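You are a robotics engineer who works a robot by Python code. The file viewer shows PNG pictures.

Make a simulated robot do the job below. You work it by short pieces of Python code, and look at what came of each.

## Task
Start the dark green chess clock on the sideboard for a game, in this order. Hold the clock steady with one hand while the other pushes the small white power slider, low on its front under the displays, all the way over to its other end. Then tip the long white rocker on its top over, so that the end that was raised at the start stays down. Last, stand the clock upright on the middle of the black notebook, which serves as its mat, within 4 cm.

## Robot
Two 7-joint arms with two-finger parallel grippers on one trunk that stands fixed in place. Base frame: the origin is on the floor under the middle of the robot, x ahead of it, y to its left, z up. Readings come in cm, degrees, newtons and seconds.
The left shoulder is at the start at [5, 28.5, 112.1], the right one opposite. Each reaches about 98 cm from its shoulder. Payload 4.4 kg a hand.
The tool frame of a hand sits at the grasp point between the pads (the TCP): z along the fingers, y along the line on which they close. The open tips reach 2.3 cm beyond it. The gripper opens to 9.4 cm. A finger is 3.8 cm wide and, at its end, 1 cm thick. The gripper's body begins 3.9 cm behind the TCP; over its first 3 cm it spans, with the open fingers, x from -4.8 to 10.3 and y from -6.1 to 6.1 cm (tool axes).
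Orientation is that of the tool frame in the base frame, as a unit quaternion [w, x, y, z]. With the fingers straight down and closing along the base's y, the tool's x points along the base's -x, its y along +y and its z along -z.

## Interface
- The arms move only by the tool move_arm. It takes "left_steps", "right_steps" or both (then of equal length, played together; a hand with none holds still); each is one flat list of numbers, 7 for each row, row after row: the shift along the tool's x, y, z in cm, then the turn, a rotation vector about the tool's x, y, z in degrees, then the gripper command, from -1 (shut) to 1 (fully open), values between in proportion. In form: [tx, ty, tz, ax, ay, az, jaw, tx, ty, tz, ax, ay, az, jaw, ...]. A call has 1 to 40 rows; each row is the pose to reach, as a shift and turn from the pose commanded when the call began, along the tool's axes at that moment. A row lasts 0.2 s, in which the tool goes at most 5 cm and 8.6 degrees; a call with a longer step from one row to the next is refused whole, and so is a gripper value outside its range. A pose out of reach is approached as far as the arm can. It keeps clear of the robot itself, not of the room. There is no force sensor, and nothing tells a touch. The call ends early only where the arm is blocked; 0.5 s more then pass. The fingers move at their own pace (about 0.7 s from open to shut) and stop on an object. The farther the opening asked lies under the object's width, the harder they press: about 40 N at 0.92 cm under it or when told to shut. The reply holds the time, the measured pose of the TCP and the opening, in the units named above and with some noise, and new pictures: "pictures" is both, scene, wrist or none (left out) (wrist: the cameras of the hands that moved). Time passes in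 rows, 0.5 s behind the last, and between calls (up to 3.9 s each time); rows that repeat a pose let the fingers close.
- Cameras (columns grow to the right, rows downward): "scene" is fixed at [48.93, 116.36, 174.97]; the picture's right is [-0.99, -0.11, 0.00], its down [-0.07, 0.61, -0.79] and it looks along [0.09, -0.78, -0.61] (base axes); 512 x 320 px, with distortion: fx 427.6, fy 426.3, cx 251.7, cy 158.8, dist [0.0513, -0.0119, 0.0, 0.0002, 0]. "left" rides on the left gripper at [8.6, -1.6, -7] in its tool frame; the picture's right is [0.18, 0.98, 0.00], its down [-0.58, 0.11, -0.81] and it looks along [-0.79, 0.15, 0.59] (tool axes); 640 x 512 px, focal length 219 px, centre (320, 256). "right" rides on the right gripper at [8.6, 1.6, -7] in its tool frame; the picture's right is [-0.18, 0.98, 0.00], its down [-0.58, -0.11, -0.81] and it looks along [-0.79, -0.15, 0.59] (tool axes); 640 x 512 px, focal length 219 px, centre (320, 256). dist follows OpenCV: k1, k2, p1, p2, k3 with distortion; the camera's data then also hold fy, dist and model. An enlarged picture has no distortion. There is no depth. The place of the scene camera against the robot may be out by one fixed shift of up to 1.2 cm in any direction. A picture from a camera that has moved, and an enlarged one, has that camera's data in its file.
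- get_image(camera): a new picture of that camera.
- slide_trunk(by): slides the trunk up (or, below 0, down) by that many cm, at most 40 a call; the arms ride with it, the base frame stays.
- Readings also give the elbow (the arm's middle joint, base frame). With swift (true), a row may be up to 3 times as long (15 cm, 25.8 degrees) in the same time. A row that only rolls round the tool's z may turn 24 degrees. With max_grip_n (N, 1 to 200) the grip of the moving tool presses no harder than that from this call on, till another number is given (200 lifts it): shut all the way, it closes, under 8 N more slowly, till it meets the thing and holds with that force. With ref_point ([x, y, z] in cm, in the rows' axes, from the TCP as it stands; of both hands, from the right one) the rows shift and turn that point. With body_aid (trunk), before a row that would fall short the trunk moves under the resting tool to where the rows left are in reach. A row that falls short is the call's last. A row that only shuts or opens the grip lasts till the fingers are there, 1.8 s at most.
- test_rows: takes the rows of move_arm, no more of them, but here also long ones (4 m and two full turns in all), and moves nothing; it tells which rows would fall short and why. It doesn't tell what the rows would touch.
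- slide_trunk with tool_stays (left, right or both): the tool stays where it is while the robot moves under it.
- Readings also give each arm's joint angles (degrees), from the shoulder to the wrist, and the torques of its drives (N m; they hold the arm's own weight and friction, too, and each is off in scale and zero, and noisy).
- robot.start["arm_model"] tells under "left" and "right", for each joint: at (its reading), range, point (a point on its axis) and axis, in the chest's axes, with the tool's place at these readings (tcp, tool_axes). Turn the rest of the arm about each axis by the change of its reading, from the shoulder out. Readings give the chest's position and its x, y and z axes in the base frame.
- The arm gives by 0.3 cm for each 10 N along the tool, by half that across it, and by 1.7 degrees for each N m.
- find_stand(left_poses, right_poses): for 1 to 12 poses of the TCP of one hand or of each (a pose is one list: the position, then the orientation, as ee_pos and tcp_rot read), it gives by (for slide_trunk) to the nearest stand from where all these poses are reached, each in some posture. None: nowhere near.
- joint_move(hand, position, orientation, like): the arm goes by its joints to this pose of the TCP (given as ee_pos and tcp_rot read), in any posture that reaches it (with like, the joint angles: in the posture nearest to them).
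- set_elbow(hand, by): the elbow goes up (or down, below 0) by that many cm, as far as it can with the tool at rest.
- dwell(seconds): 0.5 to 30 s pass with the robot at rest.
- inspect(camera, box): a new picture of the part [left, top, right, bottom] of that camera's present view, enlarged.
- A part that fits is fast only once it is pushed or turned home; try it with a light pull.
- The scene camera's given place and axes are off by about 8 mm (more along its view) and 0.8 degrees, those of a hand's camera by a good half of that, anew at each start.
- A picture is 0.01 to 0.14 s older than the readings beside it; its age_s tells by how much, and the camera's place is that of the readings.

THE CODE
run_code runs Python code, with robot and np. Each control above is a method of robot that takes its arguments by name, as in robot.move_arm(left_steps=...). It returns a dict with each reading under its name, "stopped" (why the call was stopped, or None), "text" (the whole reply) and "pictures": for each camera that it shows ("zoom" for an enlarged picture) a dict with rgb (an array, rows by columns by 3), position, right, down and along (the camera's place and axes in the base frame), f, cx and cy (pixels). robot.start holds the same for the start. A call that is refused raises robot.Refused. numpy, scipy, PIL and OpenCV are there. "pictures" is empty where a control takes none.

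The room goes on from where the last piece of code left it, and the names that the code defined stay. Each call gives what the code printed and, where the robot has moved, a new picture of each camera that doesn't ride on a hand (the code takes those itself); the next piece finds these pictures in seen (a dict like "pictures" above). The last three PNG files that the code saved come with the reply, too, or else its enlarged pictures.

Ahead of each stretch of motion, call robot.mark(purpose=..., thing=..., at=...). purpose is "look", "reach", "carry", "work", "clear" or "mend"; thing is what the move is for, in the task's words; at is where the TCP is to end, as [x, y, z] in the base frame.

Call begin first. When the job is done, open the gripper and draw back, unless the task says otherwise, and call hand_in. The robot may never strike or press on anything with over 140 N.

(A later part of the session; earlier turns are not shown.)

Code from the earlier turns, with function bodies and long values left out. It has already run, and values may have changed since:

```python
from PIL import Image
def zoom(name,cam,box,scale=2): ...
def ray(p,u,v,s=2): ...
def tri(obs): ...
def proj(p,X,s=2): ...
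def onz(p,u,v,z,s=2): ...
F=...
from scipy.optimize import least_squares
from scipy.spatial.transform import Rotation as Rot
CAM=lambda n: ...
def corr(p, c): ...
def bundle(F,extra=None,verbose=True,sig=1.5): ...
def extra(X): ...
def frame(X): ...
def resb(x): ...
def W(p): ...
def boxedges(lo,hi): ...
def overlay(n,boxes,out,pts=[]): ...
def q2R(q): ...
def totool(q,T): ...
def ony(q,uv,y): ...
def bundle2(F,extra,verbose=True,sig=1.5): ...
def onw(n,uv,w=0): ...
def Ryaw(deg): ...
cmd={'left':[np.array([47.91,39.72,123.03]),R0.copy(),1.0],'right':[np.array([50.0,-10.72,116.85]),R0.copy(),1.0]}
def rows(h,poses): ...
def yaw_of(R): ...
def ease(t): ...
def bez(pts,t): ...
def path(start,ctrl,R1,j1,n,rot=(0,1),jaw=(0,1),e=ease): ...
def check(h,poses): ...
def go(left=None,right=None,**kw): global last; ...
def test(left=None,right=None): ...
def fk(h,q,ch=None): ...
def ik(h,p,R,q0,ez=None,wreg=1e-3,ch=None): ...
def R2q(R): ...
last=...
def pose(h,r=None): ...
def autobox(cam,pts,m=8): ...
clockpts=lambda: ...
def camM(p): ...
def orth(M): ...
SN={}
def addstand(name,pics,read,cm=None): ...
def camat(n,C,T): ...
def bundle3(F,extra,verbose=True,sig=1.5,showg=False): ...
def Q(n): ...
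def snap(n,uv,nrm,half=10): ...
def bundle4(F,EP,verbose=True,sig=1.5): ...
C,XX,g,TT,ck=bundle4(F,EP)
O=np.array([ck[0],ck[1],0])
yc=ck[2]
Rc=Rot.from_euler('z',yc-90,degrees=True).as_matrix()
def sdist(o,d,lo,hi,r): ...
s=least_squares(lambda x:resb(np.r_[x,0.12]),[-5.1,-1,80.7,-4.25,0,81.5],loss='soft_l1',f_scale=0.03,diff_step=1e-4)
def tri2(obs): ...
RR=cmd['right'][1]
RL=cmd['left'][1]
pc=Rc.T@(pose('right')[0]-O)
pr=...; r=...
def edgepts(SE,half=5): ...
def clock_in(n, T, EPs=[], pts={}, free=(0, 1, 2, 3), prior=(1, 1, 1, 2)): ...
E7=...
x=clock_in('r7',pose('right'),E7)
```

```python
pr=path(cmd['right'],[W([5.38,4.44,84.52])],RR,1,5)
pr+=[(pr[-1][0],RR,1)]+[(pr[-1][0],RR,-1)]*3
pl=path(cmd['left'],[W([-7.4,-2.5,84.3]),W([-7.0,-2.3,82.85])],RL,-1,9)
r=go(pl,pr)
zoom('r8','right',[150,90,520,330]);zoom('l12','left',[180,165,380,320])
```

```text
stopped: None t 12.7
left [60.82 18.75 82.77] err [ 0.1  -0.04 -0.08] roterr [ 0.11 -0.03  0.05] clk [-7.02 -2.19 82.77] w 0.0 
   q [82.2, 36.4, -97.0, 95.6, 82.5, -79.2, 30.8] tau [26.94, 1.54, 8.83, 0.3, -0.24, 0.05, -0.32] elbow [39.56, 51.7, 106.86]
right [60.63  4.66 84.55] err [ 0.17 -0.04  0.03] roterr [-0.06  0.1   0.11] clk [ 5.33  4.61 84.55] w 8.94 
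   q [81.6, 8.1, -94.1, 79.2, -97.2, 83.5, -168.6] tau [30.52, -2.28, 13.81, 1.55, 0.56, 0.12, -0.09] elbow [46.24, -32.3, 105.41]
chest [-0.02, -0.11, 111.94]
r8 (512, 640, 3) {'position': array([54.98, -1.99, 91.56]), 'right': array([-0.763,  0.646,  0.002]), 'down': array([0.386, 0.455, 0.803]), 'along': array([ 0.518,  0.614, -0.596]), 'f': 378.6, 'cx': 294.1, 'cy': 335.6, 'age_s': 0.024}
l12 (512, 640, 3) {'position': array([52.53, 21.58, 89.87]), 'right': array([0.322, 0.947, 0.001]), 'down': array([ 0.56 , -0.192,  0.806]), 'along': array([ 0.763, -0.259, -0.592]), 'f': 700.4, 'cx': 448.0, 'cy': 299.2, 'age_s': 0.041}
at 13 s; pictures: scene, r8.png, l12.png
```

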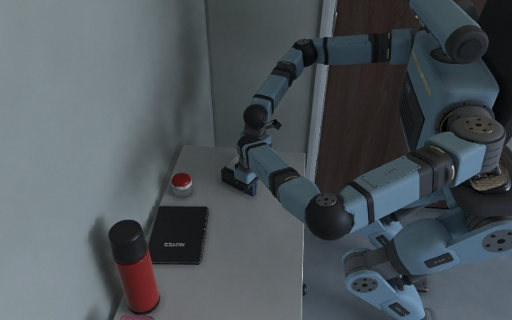

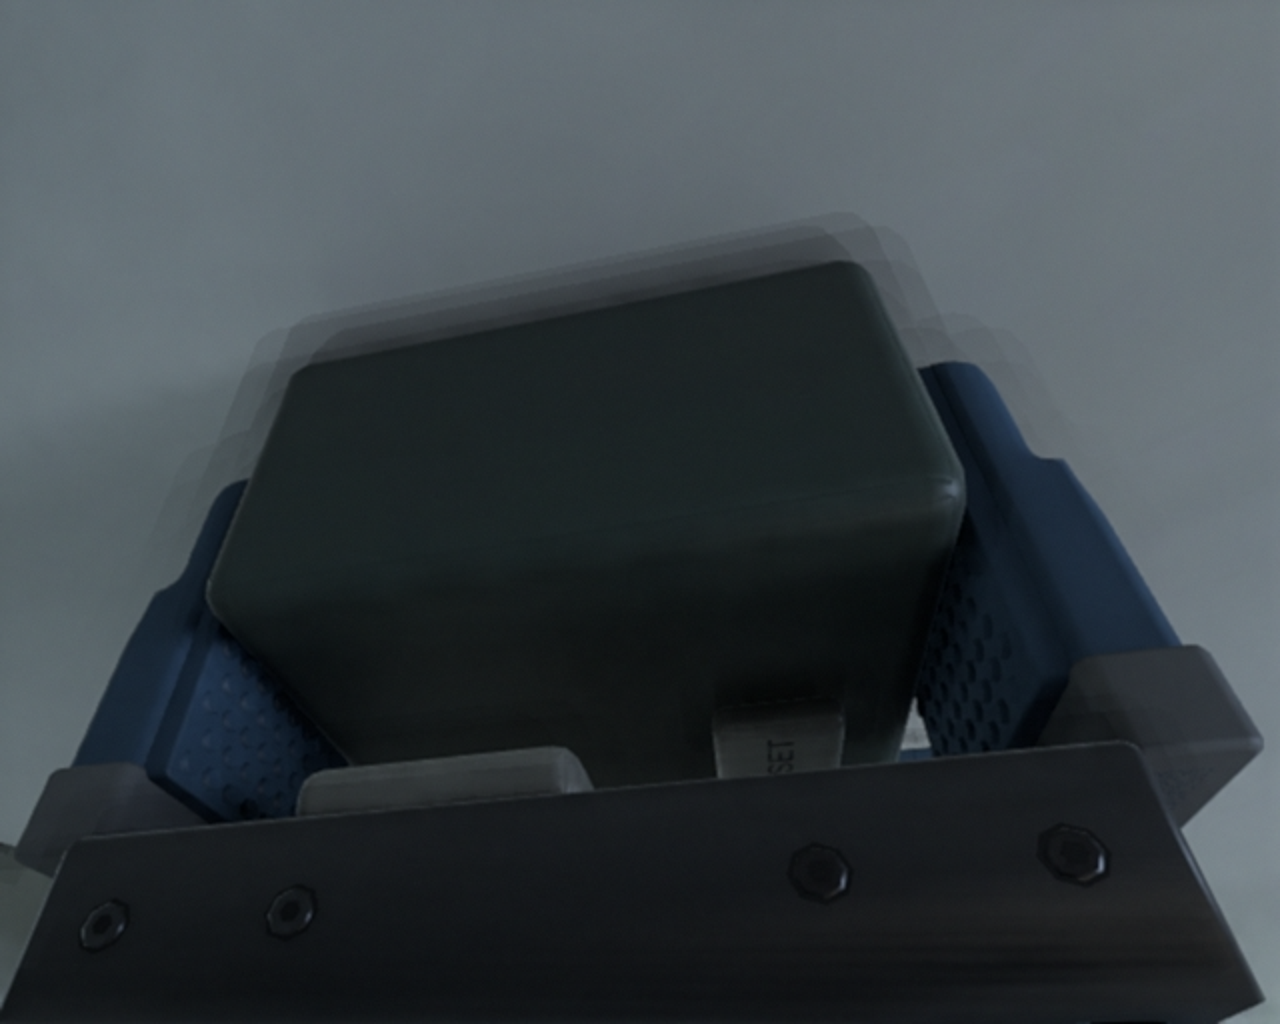

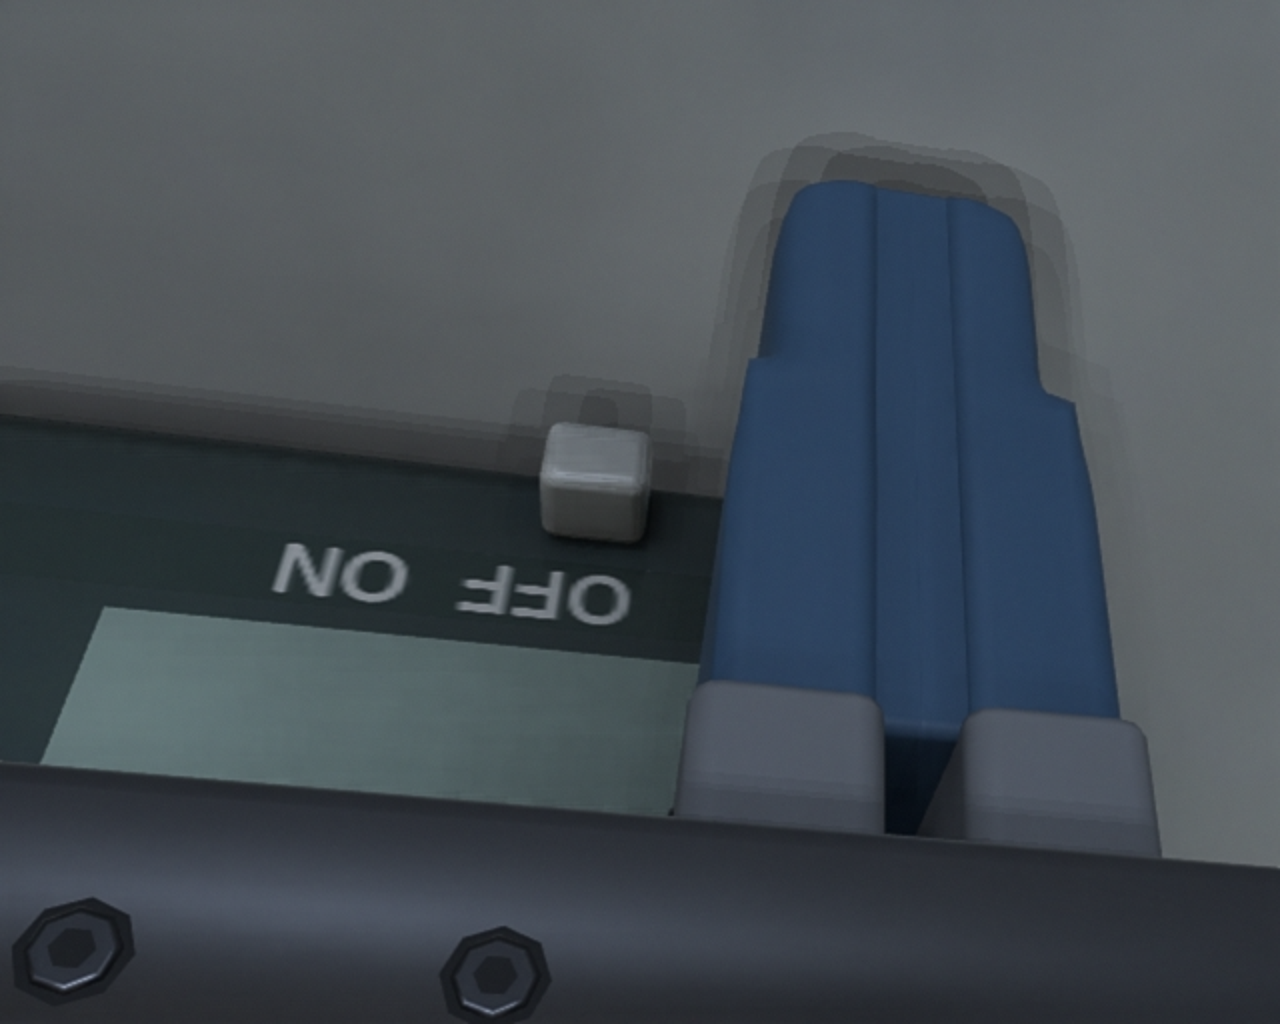

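```python
zoom('l13','left',[20,170,340,330]);zoom('s5','scene',[210,145,285,205])
E=edgepts([('l12',0,(0,0),(20,416),(500,474))],5)
x=clock_in('l12',pose('left'),E,{'A_ib':(104,606)},prior=(.15,.15,.15,.3))
print('tool in clock frame',Rc.T@(pose('left')[0]-O)-x[:3], 'fk',Rc.T@(fk('left',last['left_joint angles'],np.array([0,0,112.0]))[0]-O))
```

```text
l13 (512, 640, 3) {'position': array([52.53, 21.58, 89.87]), 'right': array([0.322, 0.947, 0.001]), 'down': array([ 0.56 , -0.192,  0.806]), 'along': array([ 0.763, -0.259, -0.592]), 'f': 437.8, 'cx': 600.0, 'cy': 268.0, 'age_s': 0.041}
s5 (320, 512, 3) {'position': array([ 48.93, 116.36, 174.97]), 'right': array([-0.994, -0.112,  0.   ]), 'down': array([-0.069,  0.611, -0.789]), 'along': array([ 0.088, -0.784, -0.615]), 'f': 2275.6, 'cx': 278.3, 'cy': 73.6, 'age_s': 0.025}
clock shift u,w,z,yaw [-0.01   0.069 -0.046  0.028] res [-0.3 -0.2 -0.1  0.1 -0.   0.4]
tool in clock frame [-7.008 -2.259 82.816] fk [-6.988 -2.231 82.994]
at 13 s; pictures: l13.png, s5.png
```

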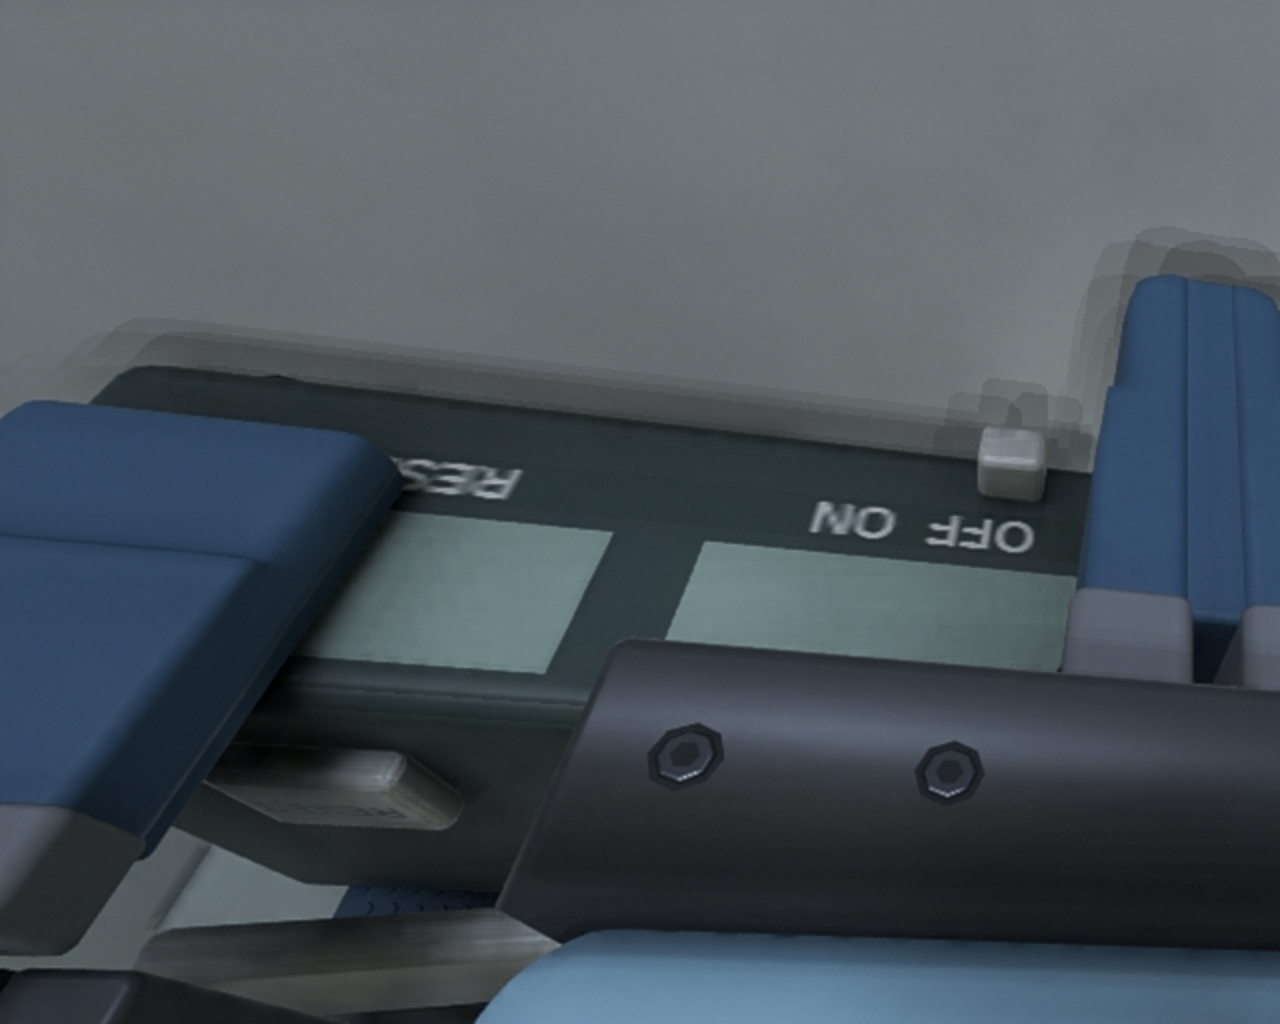

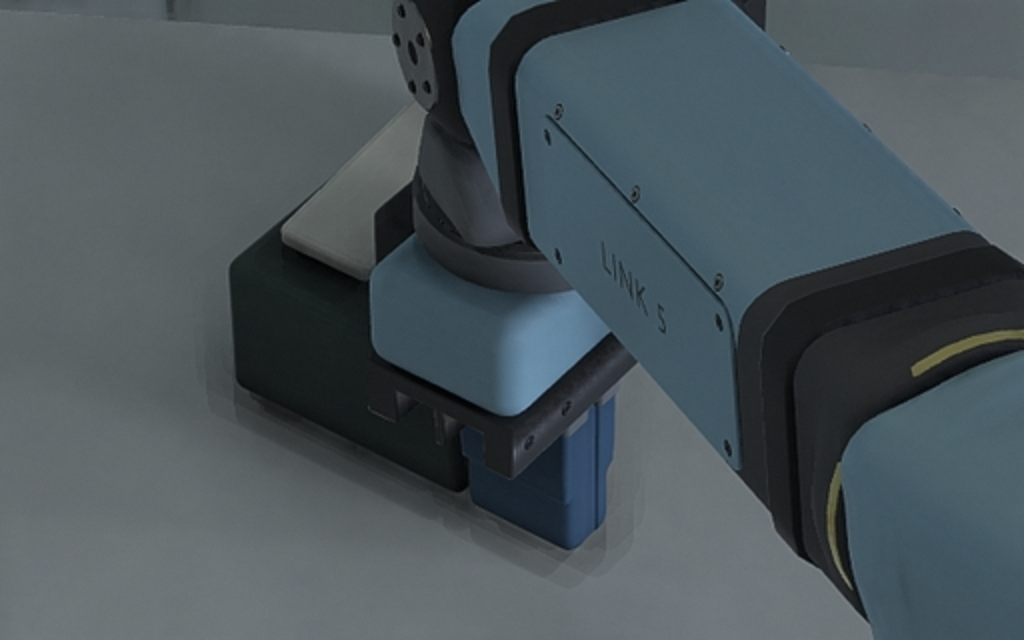

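```python
tau0=np.array(last['left_joint torques']);tauR0=np.array(last['right_joint torques'])
end=W([-3.65,-2.22,82.75])
robot.mark(purpose='work',thing='small white power slider',at=[float(v) for v in end])
pl=path(cmd['left'],[W([-6.6,-2.22,82.75]),W([-6.4,-2.22,82.75]),end],RL,-1,10)
t=robot.test_rows(left_steps=rows('left',pl))['text'];print(t)
if 'every row' in t:
    r=go(pl,None)
    def force(h,dt):
        q=np.array(last[h+'_joint angles']);J=np.array([(fk(h,q+np.eye(7)[i]*.01)[0]-fk(h,q)[0])/np.radians(.01)/100 for i in range(7)])
        return Rc.T@np.linalg.lstsq(J,dt,rcond=None)[0]
    print('left force',force('left',np.array(last['left_joint torques'])-tau0),'right',force('right',np.array(last['right_joint torques'])-tauR0))
    zoom('l14','left',[180,165,380,320]);zoom('l15','left',[20,170,340,330]);zoom('s6','scene',[210,145,285,205])
```

```text
every row is in reach
stopped: None t 14.9
left [59.47 16.23 82.84] err [0.34 0.39 0.09] roterr [ 0.38 -0.34  0.63] clk [-4.16 -2.12 82.84] w 0.0 
   q [81.8, 34.3, -96.8, 97.3, 81.3, -79.9, 35.2] tau [25.8, -4.65, 9.53, 5.46, 1.03, 1.02, -0.5] elbow [40.47, 50.46, 106.43]
right [60.56  4.43 84.48] err [ 0.1  -0.27 -0.04] roterr [-0.21  0.14  0.93] clk [ 5.56  4.66 84.48] w 8.94 
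   q [81.6, 8.3, -94.1, 79.5, -97.1, 83.5, -169.4] tau [30.52, -4.37, 15.82, 1.77, 0.2, -1.79, 0.29] elbow [46.42, -32.82, 105.45]
chest [-0.01, -0.1, 111.94]
left force [11.635 -2.14   1.714] right [-7.221 -0.247 -0.654]
l14 (512, 640, 3) {'position': array([51.03, 18.77, 89.94]), 'right': array([0.315, 0.949, 0.01 ]), 'down': array([ 0.558, -0.194,  0.807]), 'along': array([ 0.767, -0.248, -0.591]), 'f': 700.4, 'cx': 448.0, 'cy': 299.2, 'age_s': 0.044}
l15 (512, 640, 3) {'position': array([51.03, 18.77, 89.94]), 'right': array([0.315, 0.949, 0.01 ]), 'down': array([ 0.558, -0.194,  0.807]), 'along': array([ 0.767, -0.248, -0.591]), 'f': 437.8, 'cx': 600.0, 'cy': 268.0, 'age_s': 0.044}
s6 (320, 512, 3) {'position': array([ 48.93, 116.36, 174.97]), 'right': array([-0.994, -0.112,  0.   ]), 'down': array([-0.069,  0.611, -0.789]), 'along': array([ 0.088, -0.784, -0.615]), 'f': 2275.6, 'cx': 278.3, 'cy': 73.6, 'age_s': 0.028}
at 15 s; pictures: scene, l14.png, l15.png, s6.png
```

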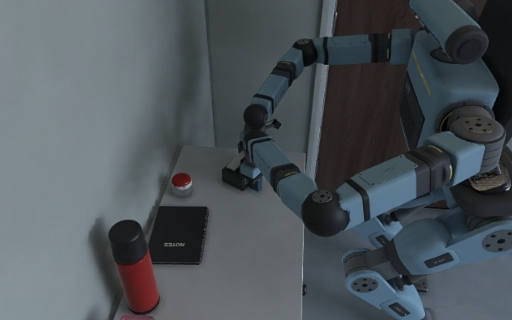

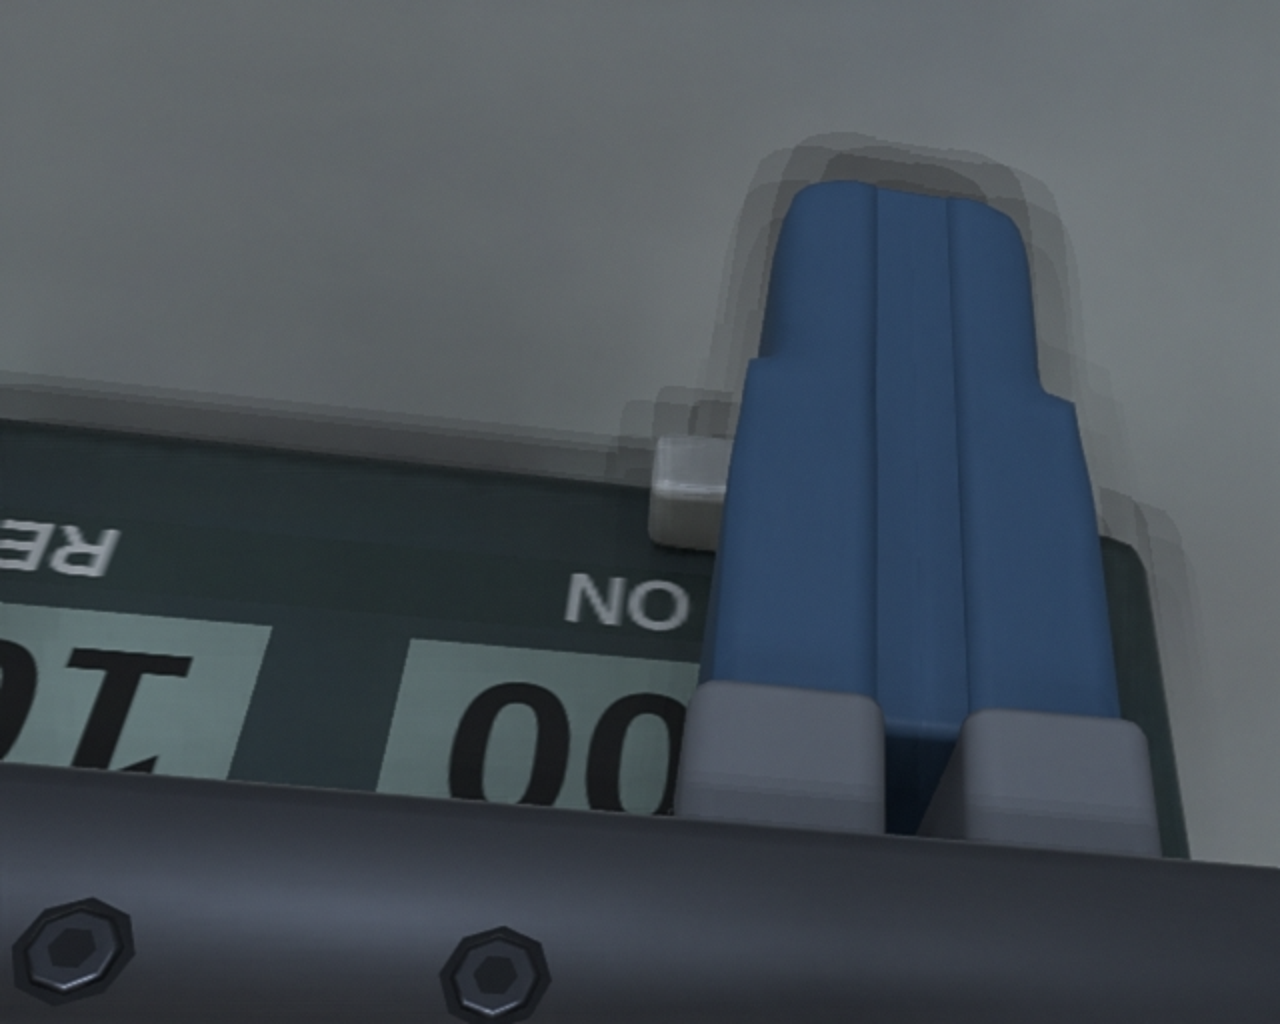

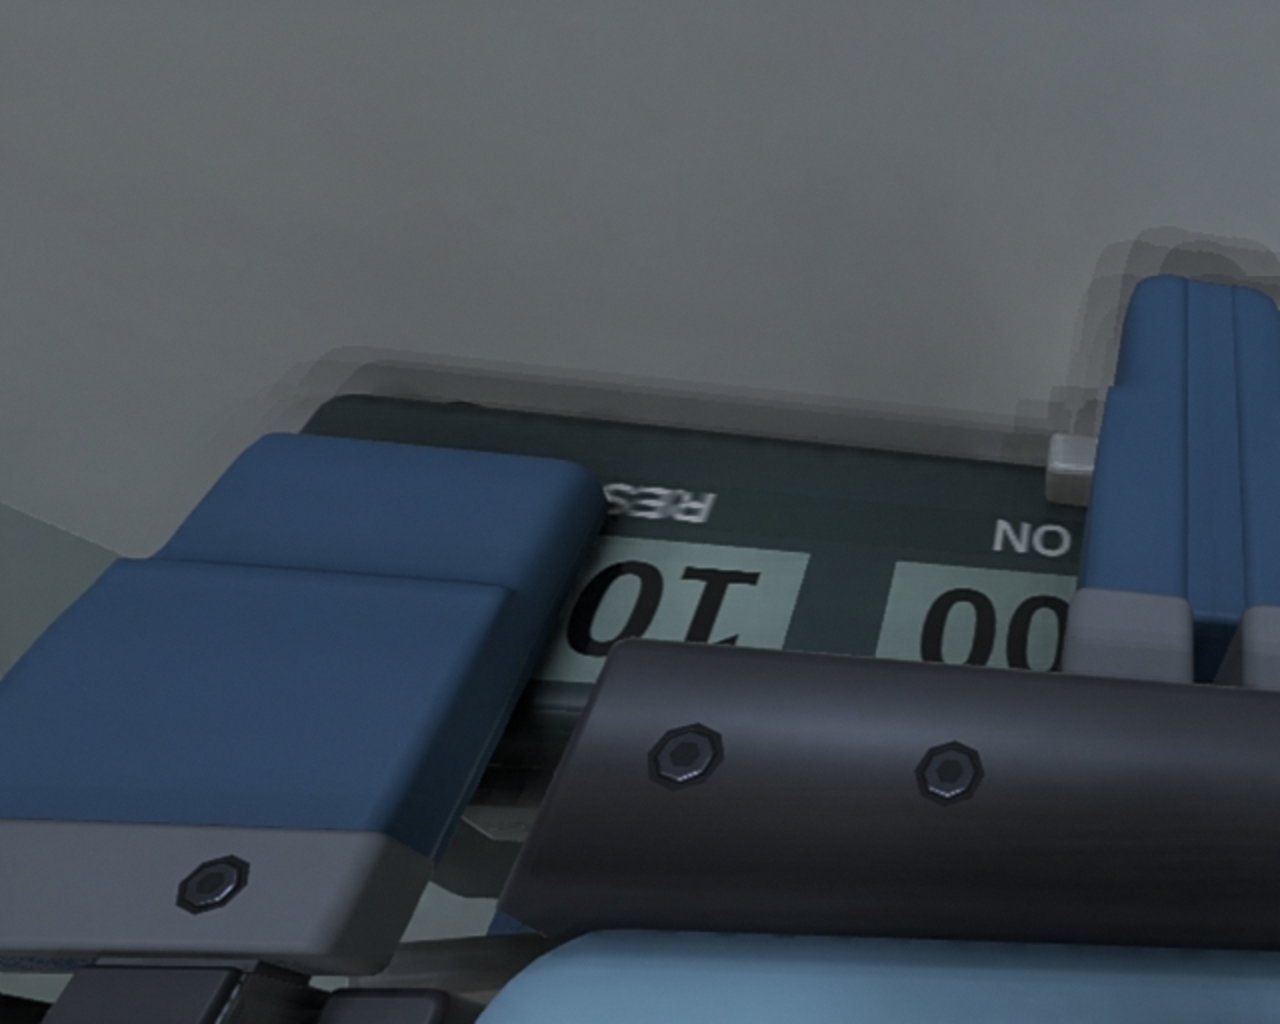

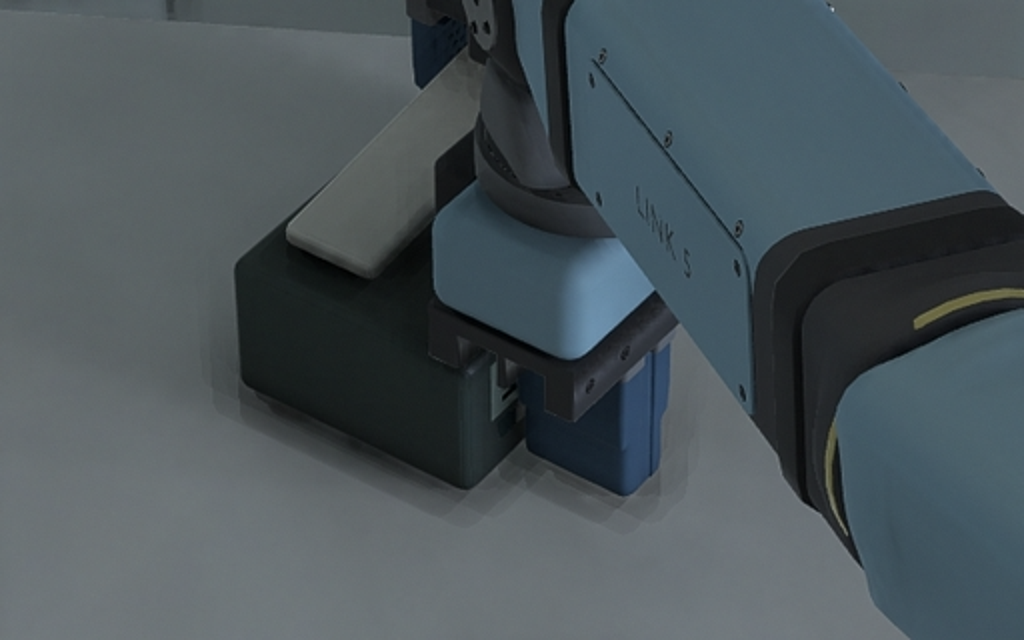

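```python
def slider_u(n,T,x,uvs,wz):
    q=camat(n,C,T);Rr=Rot.from_euler('z',x[3],degrees=True).as_matrix()@Rc;cen=np.array([0,4.52,0]);Oo=O+Rc@(cen+x[:3])-Rr@cen
    for uv,w_ in zip(uvs,wz):
        o,d=ray(q,*uv);o=Rr.T@(o-Oo);d=Rr.T@d;print(n,uv,o+d*(w_-o[1])/d[1])
T12=(W([-7.008,-2.259,82.816]),RL)
slider_u('l12',T12,np.zeros(4),[snap('l12',(541,490),(1,0),6),snap('l12',(542,518),(1,0),6)],[-0.8,-0.3])
E=edgepts([('l14',0,(0,0),(20,421),(620,485))],5)
x14=clock_in('l14',pose('left'),E,{'A_ib':(410,638),'B_ib':(272,626)},prior=(.3,.3,.1,1))
slider_u('l14',pose('left'),x14,[snap('l14',(650,497),(1,0),6),snap('l14',(649,525),(1,0),6)],[-0.8,-0.3])
```

```text
l12 [539.493 490.   ] [-4.162 -0.8   81.382]
l12 [541.336 518.   ] [-4.165 -0.3   81.309]
clock shift u,w,z,yaw [0.143 0.171 0.028 1.087] res [-0.2 -0.1 -0.1  0.1 -0.2  0.1  0.2 -0. ]
l14 [649.489 497.   ] [-2.592 -0.8   81.325]
l14 [647.61 525.  ] [-2.59  -0.3   81.261]
at 15 s; pictures: none, as the robot has not moved
```

```python
end=W([-3.3,-2.22,82.75])
robot.mark(purpose='work',thing='small white power slider',at=[float(v) for v in end])
r=go(path(cmd['left'],[end],RL,-1,3),None)
print('left force',force('left',np.array(last['left_joint torques'])-tau0),'right',force('right',np.array(last['right_joint torques'])-tauR0))
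zoom('l16','left',[180,165,380,320])
```

```text
stopped: None t 15.9
left [59.24 16.09 82.83] err [0.28 0.56 0.08] roterr [ 0.75 -0.32  0.99] clk [-3.92 -2.25 82.83] w 0.0 
   q [81.8, 34.1, -96.8, 97.5, 81.0, -80.1, 35.9] tau [24.53, -6.51, 9.54, 6.58, 1.77, 1.51, -0.64] elbow [40.45, 50.34, 106.57]
right [60.56  4.3  84.41] err [ 0.1  -0.4  -0.11] roterr [-0.37  0.18  1.35] clk [ 5.67  4.72 84.41] w 8.94 
   q [81.7, 8.5, -94.1, 79.6, -97.1, 83.6, -170.0] tau [30.9, -6.5, 16.45, 0.95, 0.15, -2.53, 0.66] elbow [46.5, -32.5, 105.22]
chest [-0.02, -0.11, 111.94]
left force [15.096 -1.959  0.503] right [-13.919   0.373  -2.077]
l16 (512, 640, 3) {'position': array([50.91, 18.63, 89.87]), 'right': array([0.312, 0.95 , 0.013]), 'down': array([ 0.557, -0.194,  0.808]), 'along': array([ 0.77 , -0.244, -0.589]), 'f': 700.4, 'cx': 448.0, 'cy': 299.2, 'age_s': 0.045}
at 16 s; pictures: scene, l16.png
```

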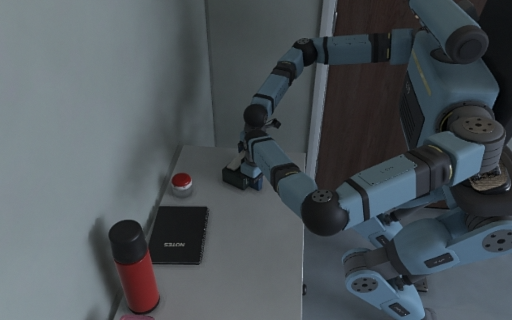

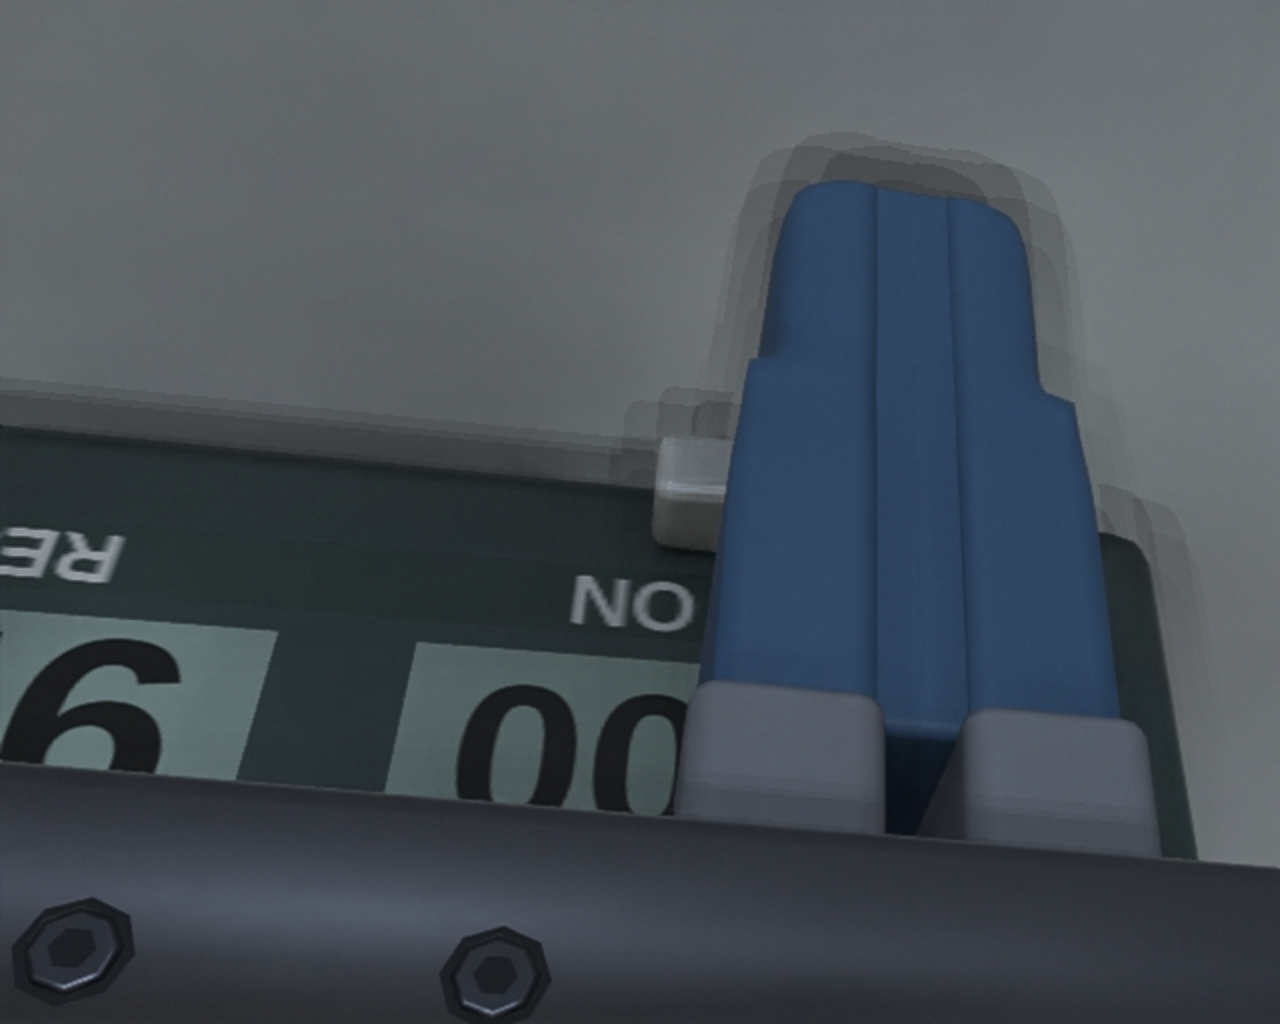

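```python
def trap(t,a=0.2):
    v=1/(1-a)
    return v*t*t/(2*a) if t<a else (1-v*(1-t)**2/(2*a) if t>1-a else v*(t-a/2))
RG=Ryaw(yc-90)
pl0=path(cmd['left'],[W([-5.6,-2.4,82.9]),W([-6.3,-3.0,83.5]),W([-6.8,-3.2,86.5])],RL,-1,6)
pr0=[(cmd['right'][0],RR,-1)]*4+[(cmd['right'][0],RR,1)]*2
n=14
pl1=path(pl0[-1],[W([-7.6,-3.4,93.5]),W([-8.5,1,93.5]),W([-8.0,4.5,93.5])],RG,1,n,jaw=(0.4,0.8))
pl1=[(p,Ryaw(yc-90*trap((i+1)/n)),j) for i,(p,R,j) in enumerate(pl1)]
c0=Rc.T@(cmd['right'][0]-O)
up=[(0,0,.4,1),(0,0,1.4,1),(0,0,2.9,1),(0,0,4.4,1),(0,.03,5.6,1),(.1,.2,6.3,1),(.25,.5,6.6,1),(.45,.9,6.7,-1),(.65,1.3,6.7,-1),(.8,1.55,6.65,-1),(.9,1.68,6.55,-1),(.92,1.7,6.4,-1),(.92,1.7,6.2,-1),(.92,1.7,6.1,-1)]
pr1=[(W(c0+np.array(d[:3])),RR,d[3]) for d in up]
print(Rc.T@(pr1[-1][0]-O),check('left',pl0+pl1),check('right',pr0+pr1))
for p,R,j in pl1:print(np.round(Rc.T@(p-O),1),round(yaw_of(R)),round(j,2))
t=robot.test_rows(left_steps=rows('left',pl0+pl1),right_steps=rows('right',pr0+pr1))['text'];print(t)
if 'every row' in t:
    robot.mark(purpose='clear',thing='small white power slider',at=[float(v) for v in pl0[-1][0]])
    r=go(pl0,pr0)
    if r['stopped'] is None and r['right_grip_width']>9.3:
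        robot.mark(purpose='reach',thing='long white rocker',at=[float(v) for v in pr1[-1][0]])
        r=go(pl1,pr1)
    for c in ['left','right']:
        p=robot.get_image(camera=c)['pictures'][c];Image.fromarray(p['rgb']).save(c+'.png')
    zoom('s7','scene',[200,125,300,205])
```

```text
[ 6.3   6.14 90.62] (np.float64(1.41), np.float64(8.04)) (np.float64(1.5), 0)
[-6.8 -3.2 86.7] -31 -1.0
[-6.9 -3.2 87.2] -35 -1.0
[-7.  -3.2 88. ] -42 -1.0
[-7.1 -3.  88.9] -51 -1.0
[-7.3 -2.8 90. ] -59 -1.0
[-7.5 -2.2 91.2] -67 -0.86
[-7.8 -1.4 92.2] -75 -0.5
[-8.  -0.3 92.9] -83 -0.14
[-8.1  0.9 93.2] -91 0.21
[-8.1  2.  93.4] -99 0.57
[-8.1  3.  93.5] -107 0.93
[-8.1  3.8 93.5] -114 1.0
[-8.   4.3 93.5] -118 1.0
[-8.   4.5 93.5] -120 1.0
every row is in reach
stopped: None t 17.4
left [59.76 19.17 86.5 ] err [-0.07  0.11  0.  ] roterr [0.   0.   0.05] clk [-6.86 -3.32 86.5 ] w 0.0 
   q [84.0, 38.1, -95.1, 98.8, 83.9, -82.1, 31.8] tau [27.23, 1.08, 8.98, 0.09, -0.1, -0.07, -0.31] elbow [39.26, 52.82, 108.15]
right [60.68  4.62 84.34] err [ 0.22 -0.08 -0.18] roterr [-0.17  0.3   0.11] clk [ 5.34  4.67 84.34] w 9.41 
   q [81.3, 8.0, -94.3, 78.9, -97.4, 83.2, -168.8] tau [31.21, -1.21, 14.33, 2.11, 0.38, -0.1, -0.07] elbow [46.52, -32.06, 105.86]
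chest [0.05, 0.02, 112.24]
stopped: None t 20.5
left [67.07 16.22 93.58] err [-0.05 -0.08  0.08] roterr [0.04 0.16 0.12] clk [-7.91  4.49 93.58] w 9.36 
   q [88.9, 29.8, -91.9, 84.4, 89.5, -87.6, -64.9] tau [29.96, 1.12, 9.0, -0.27, -0.22, 0.04, -0.13] elbow [42.38, 47.51, 111.5]
right [61.63  3.04 90.67] err [ 0.15 -0.02  0.05] roterr [-0.21  0.14  0.11] clk [ 6.24  6.28 90.67] w 0.0 
   q [85.6, 10.2, -91.5, 80.7, -93.8, 87.3, -169.8] tau [30.9, -1.42, 14.43, 1.34, 0.28, -0.21, -0.08] elbow [46.51, -34.04, 108.89]
chest [0.04, 0.01, 112.26]
s7 (320, 512, 3) {'position': array([ 48.93, 116.36, 174.97]), 'right': array([-0.994, -0.112,  0.   ]), 'down': array([-0.069,  0.611, -0.789]), 'along': array([ 0.088, -0.784, -0.615]), 'f': 1706.1, 'cx': 262.7, 'cy': 135.2, 'age_s': 0.034}
at 21 s; pictures: scene, left.png, right.png, s7.png
```

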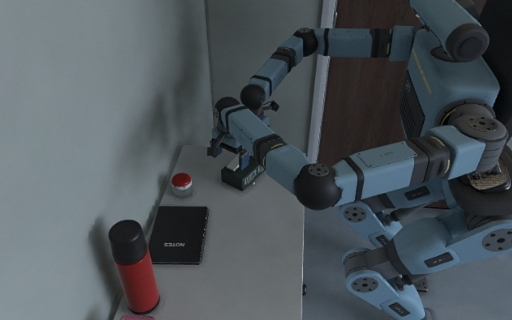

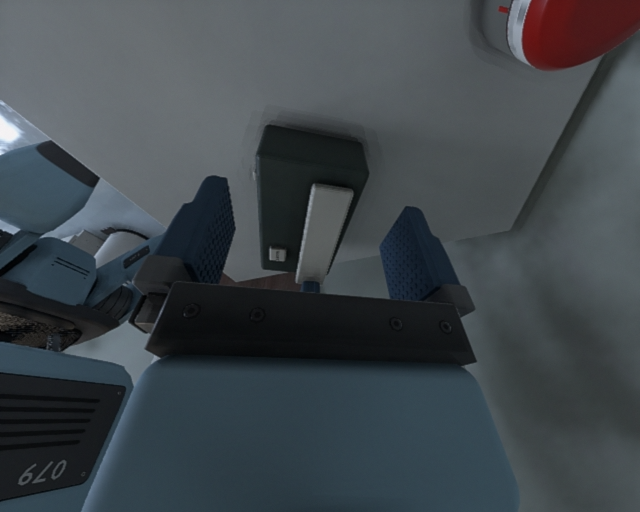

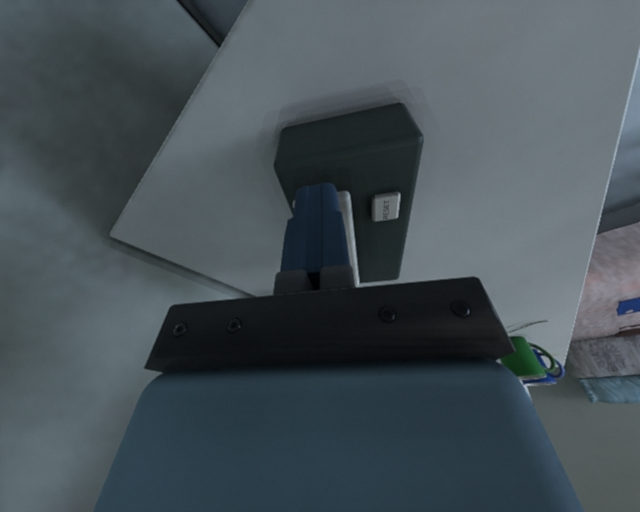

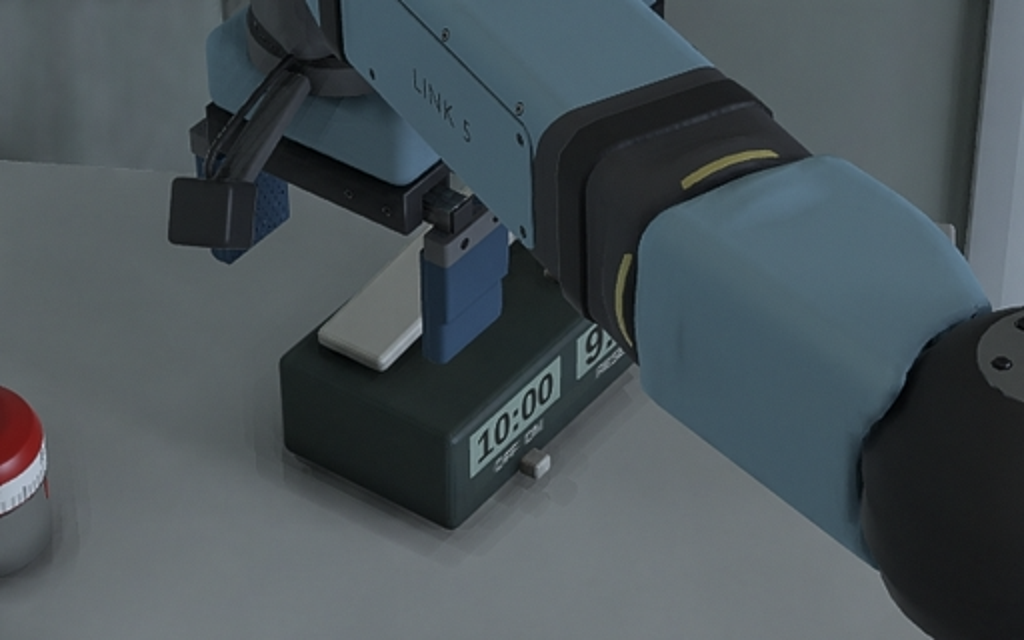

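```python
tauR0=np.array(last['right_joint torques'])
c0=Rc.T@(cmd['right'][0]-O)
end=W([c0[0],c0[1],88.52])
robot.mark(purpose='work',thing='long white rocker',at=[float(v) for v in end])
r=go(None,path(cmd['right'],[end],RR,-1,6))
print('right force',force('right',np.array(last['right_joint torques'])-tauR0))
zoom('s8','scene',[200,125,300,205]);zoom('l17','left',[220,110,420,300]);zoom('r9','right',[250,110,450,300])
```

```text
stopped: None t 21.8
left [67.19 16.19 93.65] err [ 0.07 -0.11  0.15] roterr [-0.16  0.04  0.38] clk [-7.94  4.61 93.65] w 9.36 
   q [88.9, 29.8, -91.9, 84.4, 89.4, -87.5, -64.7] tau [29.65, 0.96, 8.85, -0.6, -0.24, 0.07, -0.26] elbow [42.43, 47.42, 111.36]
right [61.55  2.99 88.97] err [ 0.07 -0.07  0.45] roterr [ 0.16 -0.04  0.11] clk [ 6.32  6.23 88.97] w 0.0 
   q [84.4, 10.2, -92.2, 80.6, -95.0, 85.9, -169.9] tau [25.49, -0.1, 10.4, 1.61, 0.28, 0.05, -0.08] elbow [46.3, -33.82, 107.74]
chest [-0.1, 0.01, 112.29]
right force [ 3.426 -0.53  -8.547]
s8 (320, 512, 3) {'position': array([ 48.93, 116.36, 174.97]), 'right': array([-0.994, -0.112,  0.   ]), 'down': array([-0.069,  0.611, -0.789]), 'along': array([ 0.088, -0.784, -0.615]), 'f': 1706.1, 'cx': 262.7, 'cy': 135.2, 'age_s': 0.036}
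l17 (512, 640, 3) {'position': array([ 69.87,  24.52, 100.77]), 'right': array([ 0.947, -0.321, -0.   ]), 'down': array([-0.189, -0.559,  0.807]), 'along': array([-0.259, -0.764, -0.591]), 'f': 589.8, 'cx': 320.0, 'cy': 393.4, 'age_s': 0.019}
r9 (512, 640, 3) {'position': array([55.85, -3.61, 96.16]), 'right': array([-0.764,  0.645, -0.   ]), 'down': array([0.381, 0.452, 0.807]), 'along': array([ 0.52 ,  0.617, -0.591]), 'f': 589.8, 'cx': 239.2, 'cy': 393.4, 'age_s': 0.034}
at 22 s; pictures: scene, s8.png, l17.png, r9.png
```

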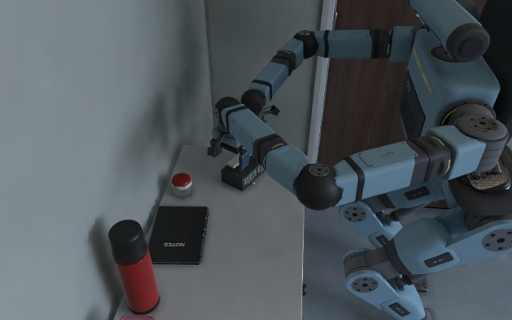

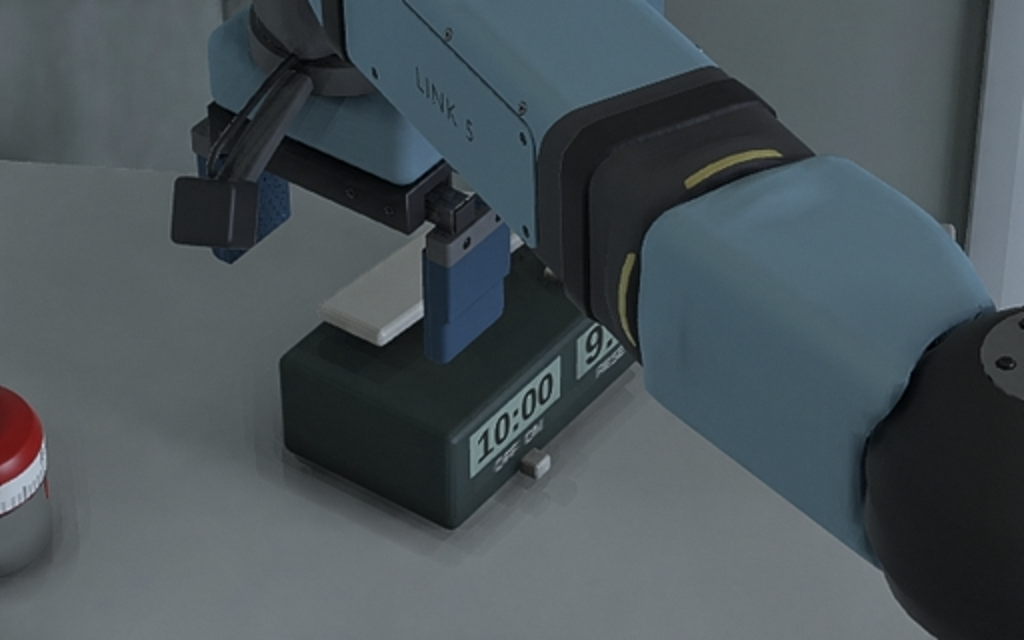

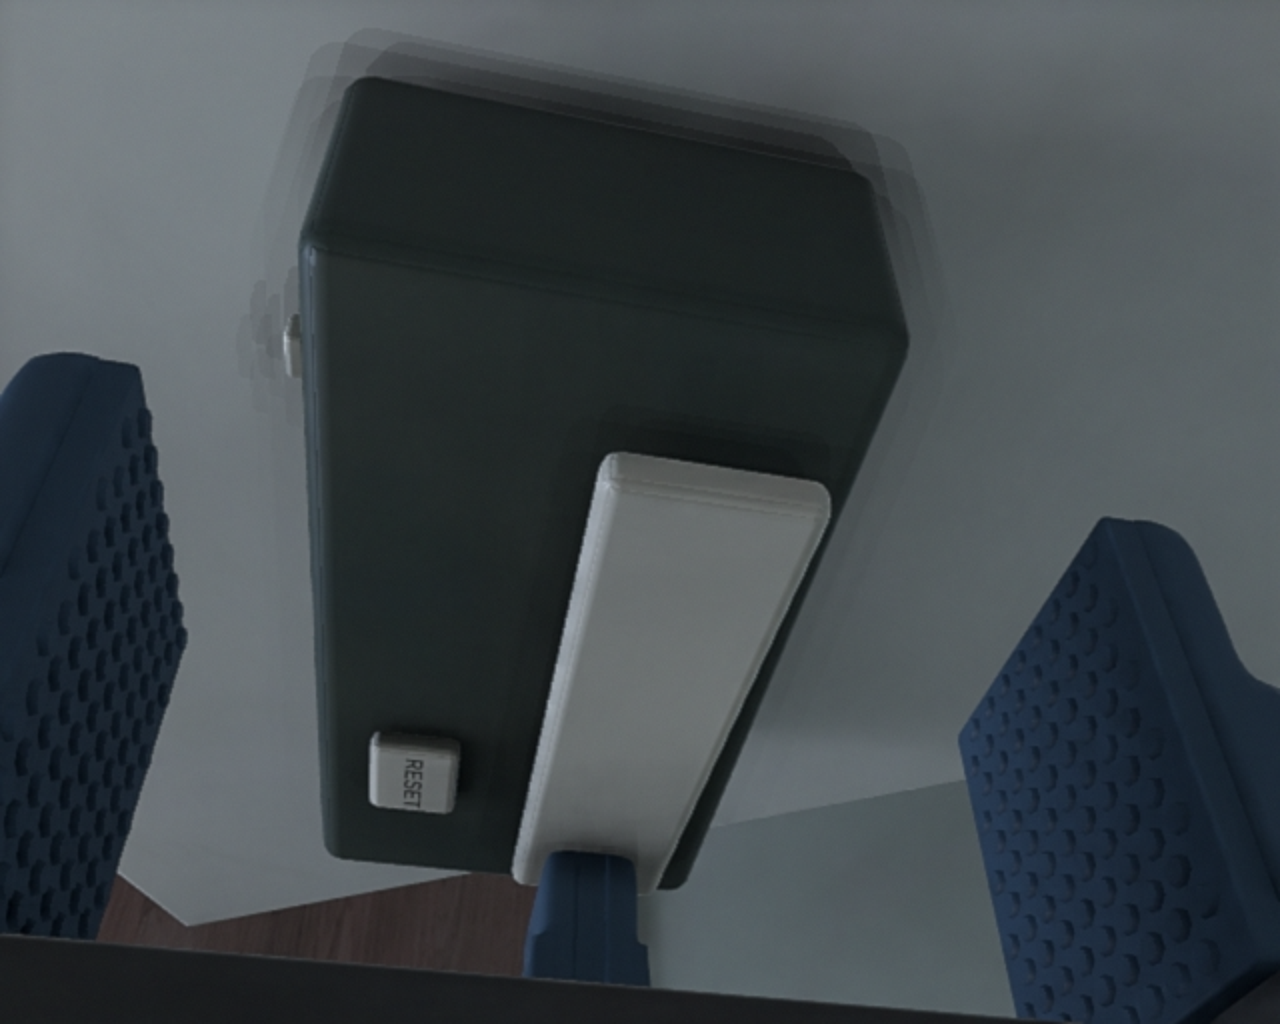

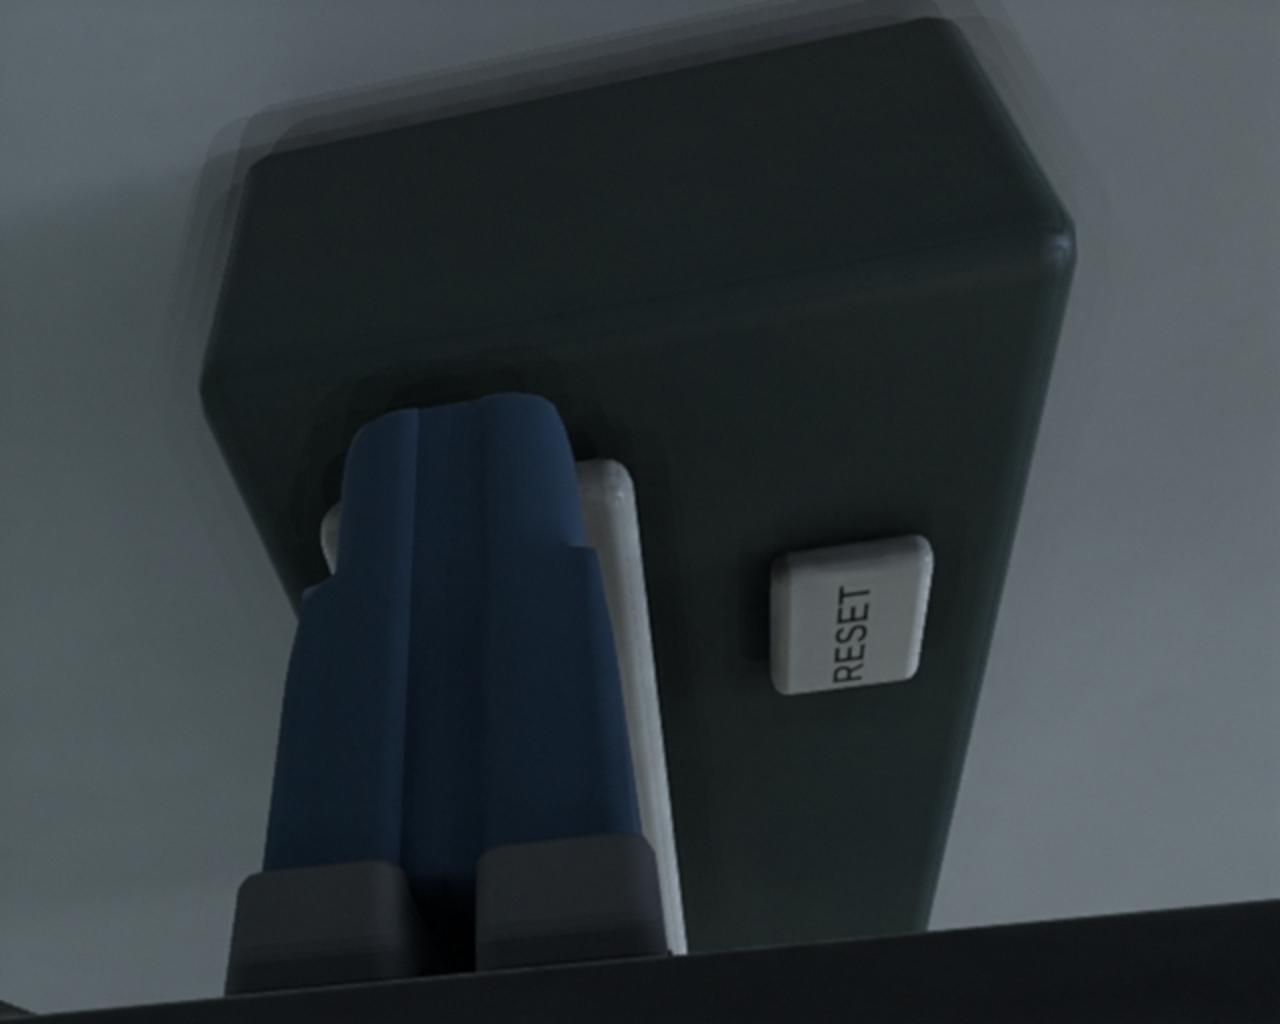

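```python
TT['L5']=pose('left');SN['l17']='L5';TT['R5']=pose('right');SN['r9']='R5'
E=edgepts([('l17',1,(0,0),(395,79),(835,166)),('l17',2,(0,0),(342,105),(308,215)),('l17',2,(0,1),(877,205),(903,310)),('l17',0,(0,1),(303,400),(322,820)),('l17',0,(1,1),(898,370),(845,490)),('l17',0,(1,1),(770,685),(700,850)),('l17',1,(1,1),(350,858),(440,866))],5)
x17=clock_in('l17',pose('left'),E,prior=(.3,.3,.2,1))
E=edgepts([('r9',1,(1,0),(290,150),(900,21)),('r9',2,(1,0),(975,50),(1060,195)),('r9',2,(1,1),(243,190),(208,350)),('r9',0,(0,1),(1065,310),(935,900)),('r9',0,(1,1),(212,435),(285,590))],5)
x9=clock_in('r9',pose('right'),E,prior=(.3,.3,.2,1))
def onu(n,uv,u):
    o,d=ray(Q(n),*uv);o=Rc.T@(o-O);d=Rc.T@d;return o+d*(u-o[0])/d[0]
print('s1 before',onw('s1',(383,352),4.64),'s7 before',onw('s7',(383,359),4.64),'s8 after',onw('s8',(383,334),4.64))
print('left end now',tri2({'s8':(383,334),'l17':(612,475)}),tri2({'s8':(319,305),'l17':(826,512)}))
print('right end now',onw('r9',(625,493),4.68),onw('l17',(518,882),4.68),tri2({'r9':(625,493),'l17':(518,882)}))
```

```text
clock shift u,w,z,yaw [0.181 0.198 0.035 0.48 ] res [ 0.1 -0.6 -0.6 -0.6 -0.2 -0.4  0.2  0.2 -0.4  0.2  0.5  0.5  1.3  1.1  0.9  0.2  0.2  0.1 -0.1 -0.3  0.2  0.5  0.7  0.8 -0.7 -0.4 -0.8 -0.5]
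clock shift u,w,z,yaw [-0.026  0.14   0.016  0.212] res [-0.  -0.1 -0.1 -0.   0.1  0.1  0.1  0.2 -0.3 -0.2  0.1  0.5 -0.1 -0.1 -0.  -0.1  0.4  0.1 -0.1 -0.3]
s1 before [-6.437  4.64  86.282] s7 before [-6.458  4.64  86.358] s8 after [-6.403  4.64  87.622]
left end now [-6.148  4.843 87.357] [-6.228  7.992 87.441]
right end now [-20.746   4.68   54.065] [ 3.439  4.68  88.277] [ 6.547  4.855 86.358]
at 22 s; pictures: none, as the robot has not moved
```

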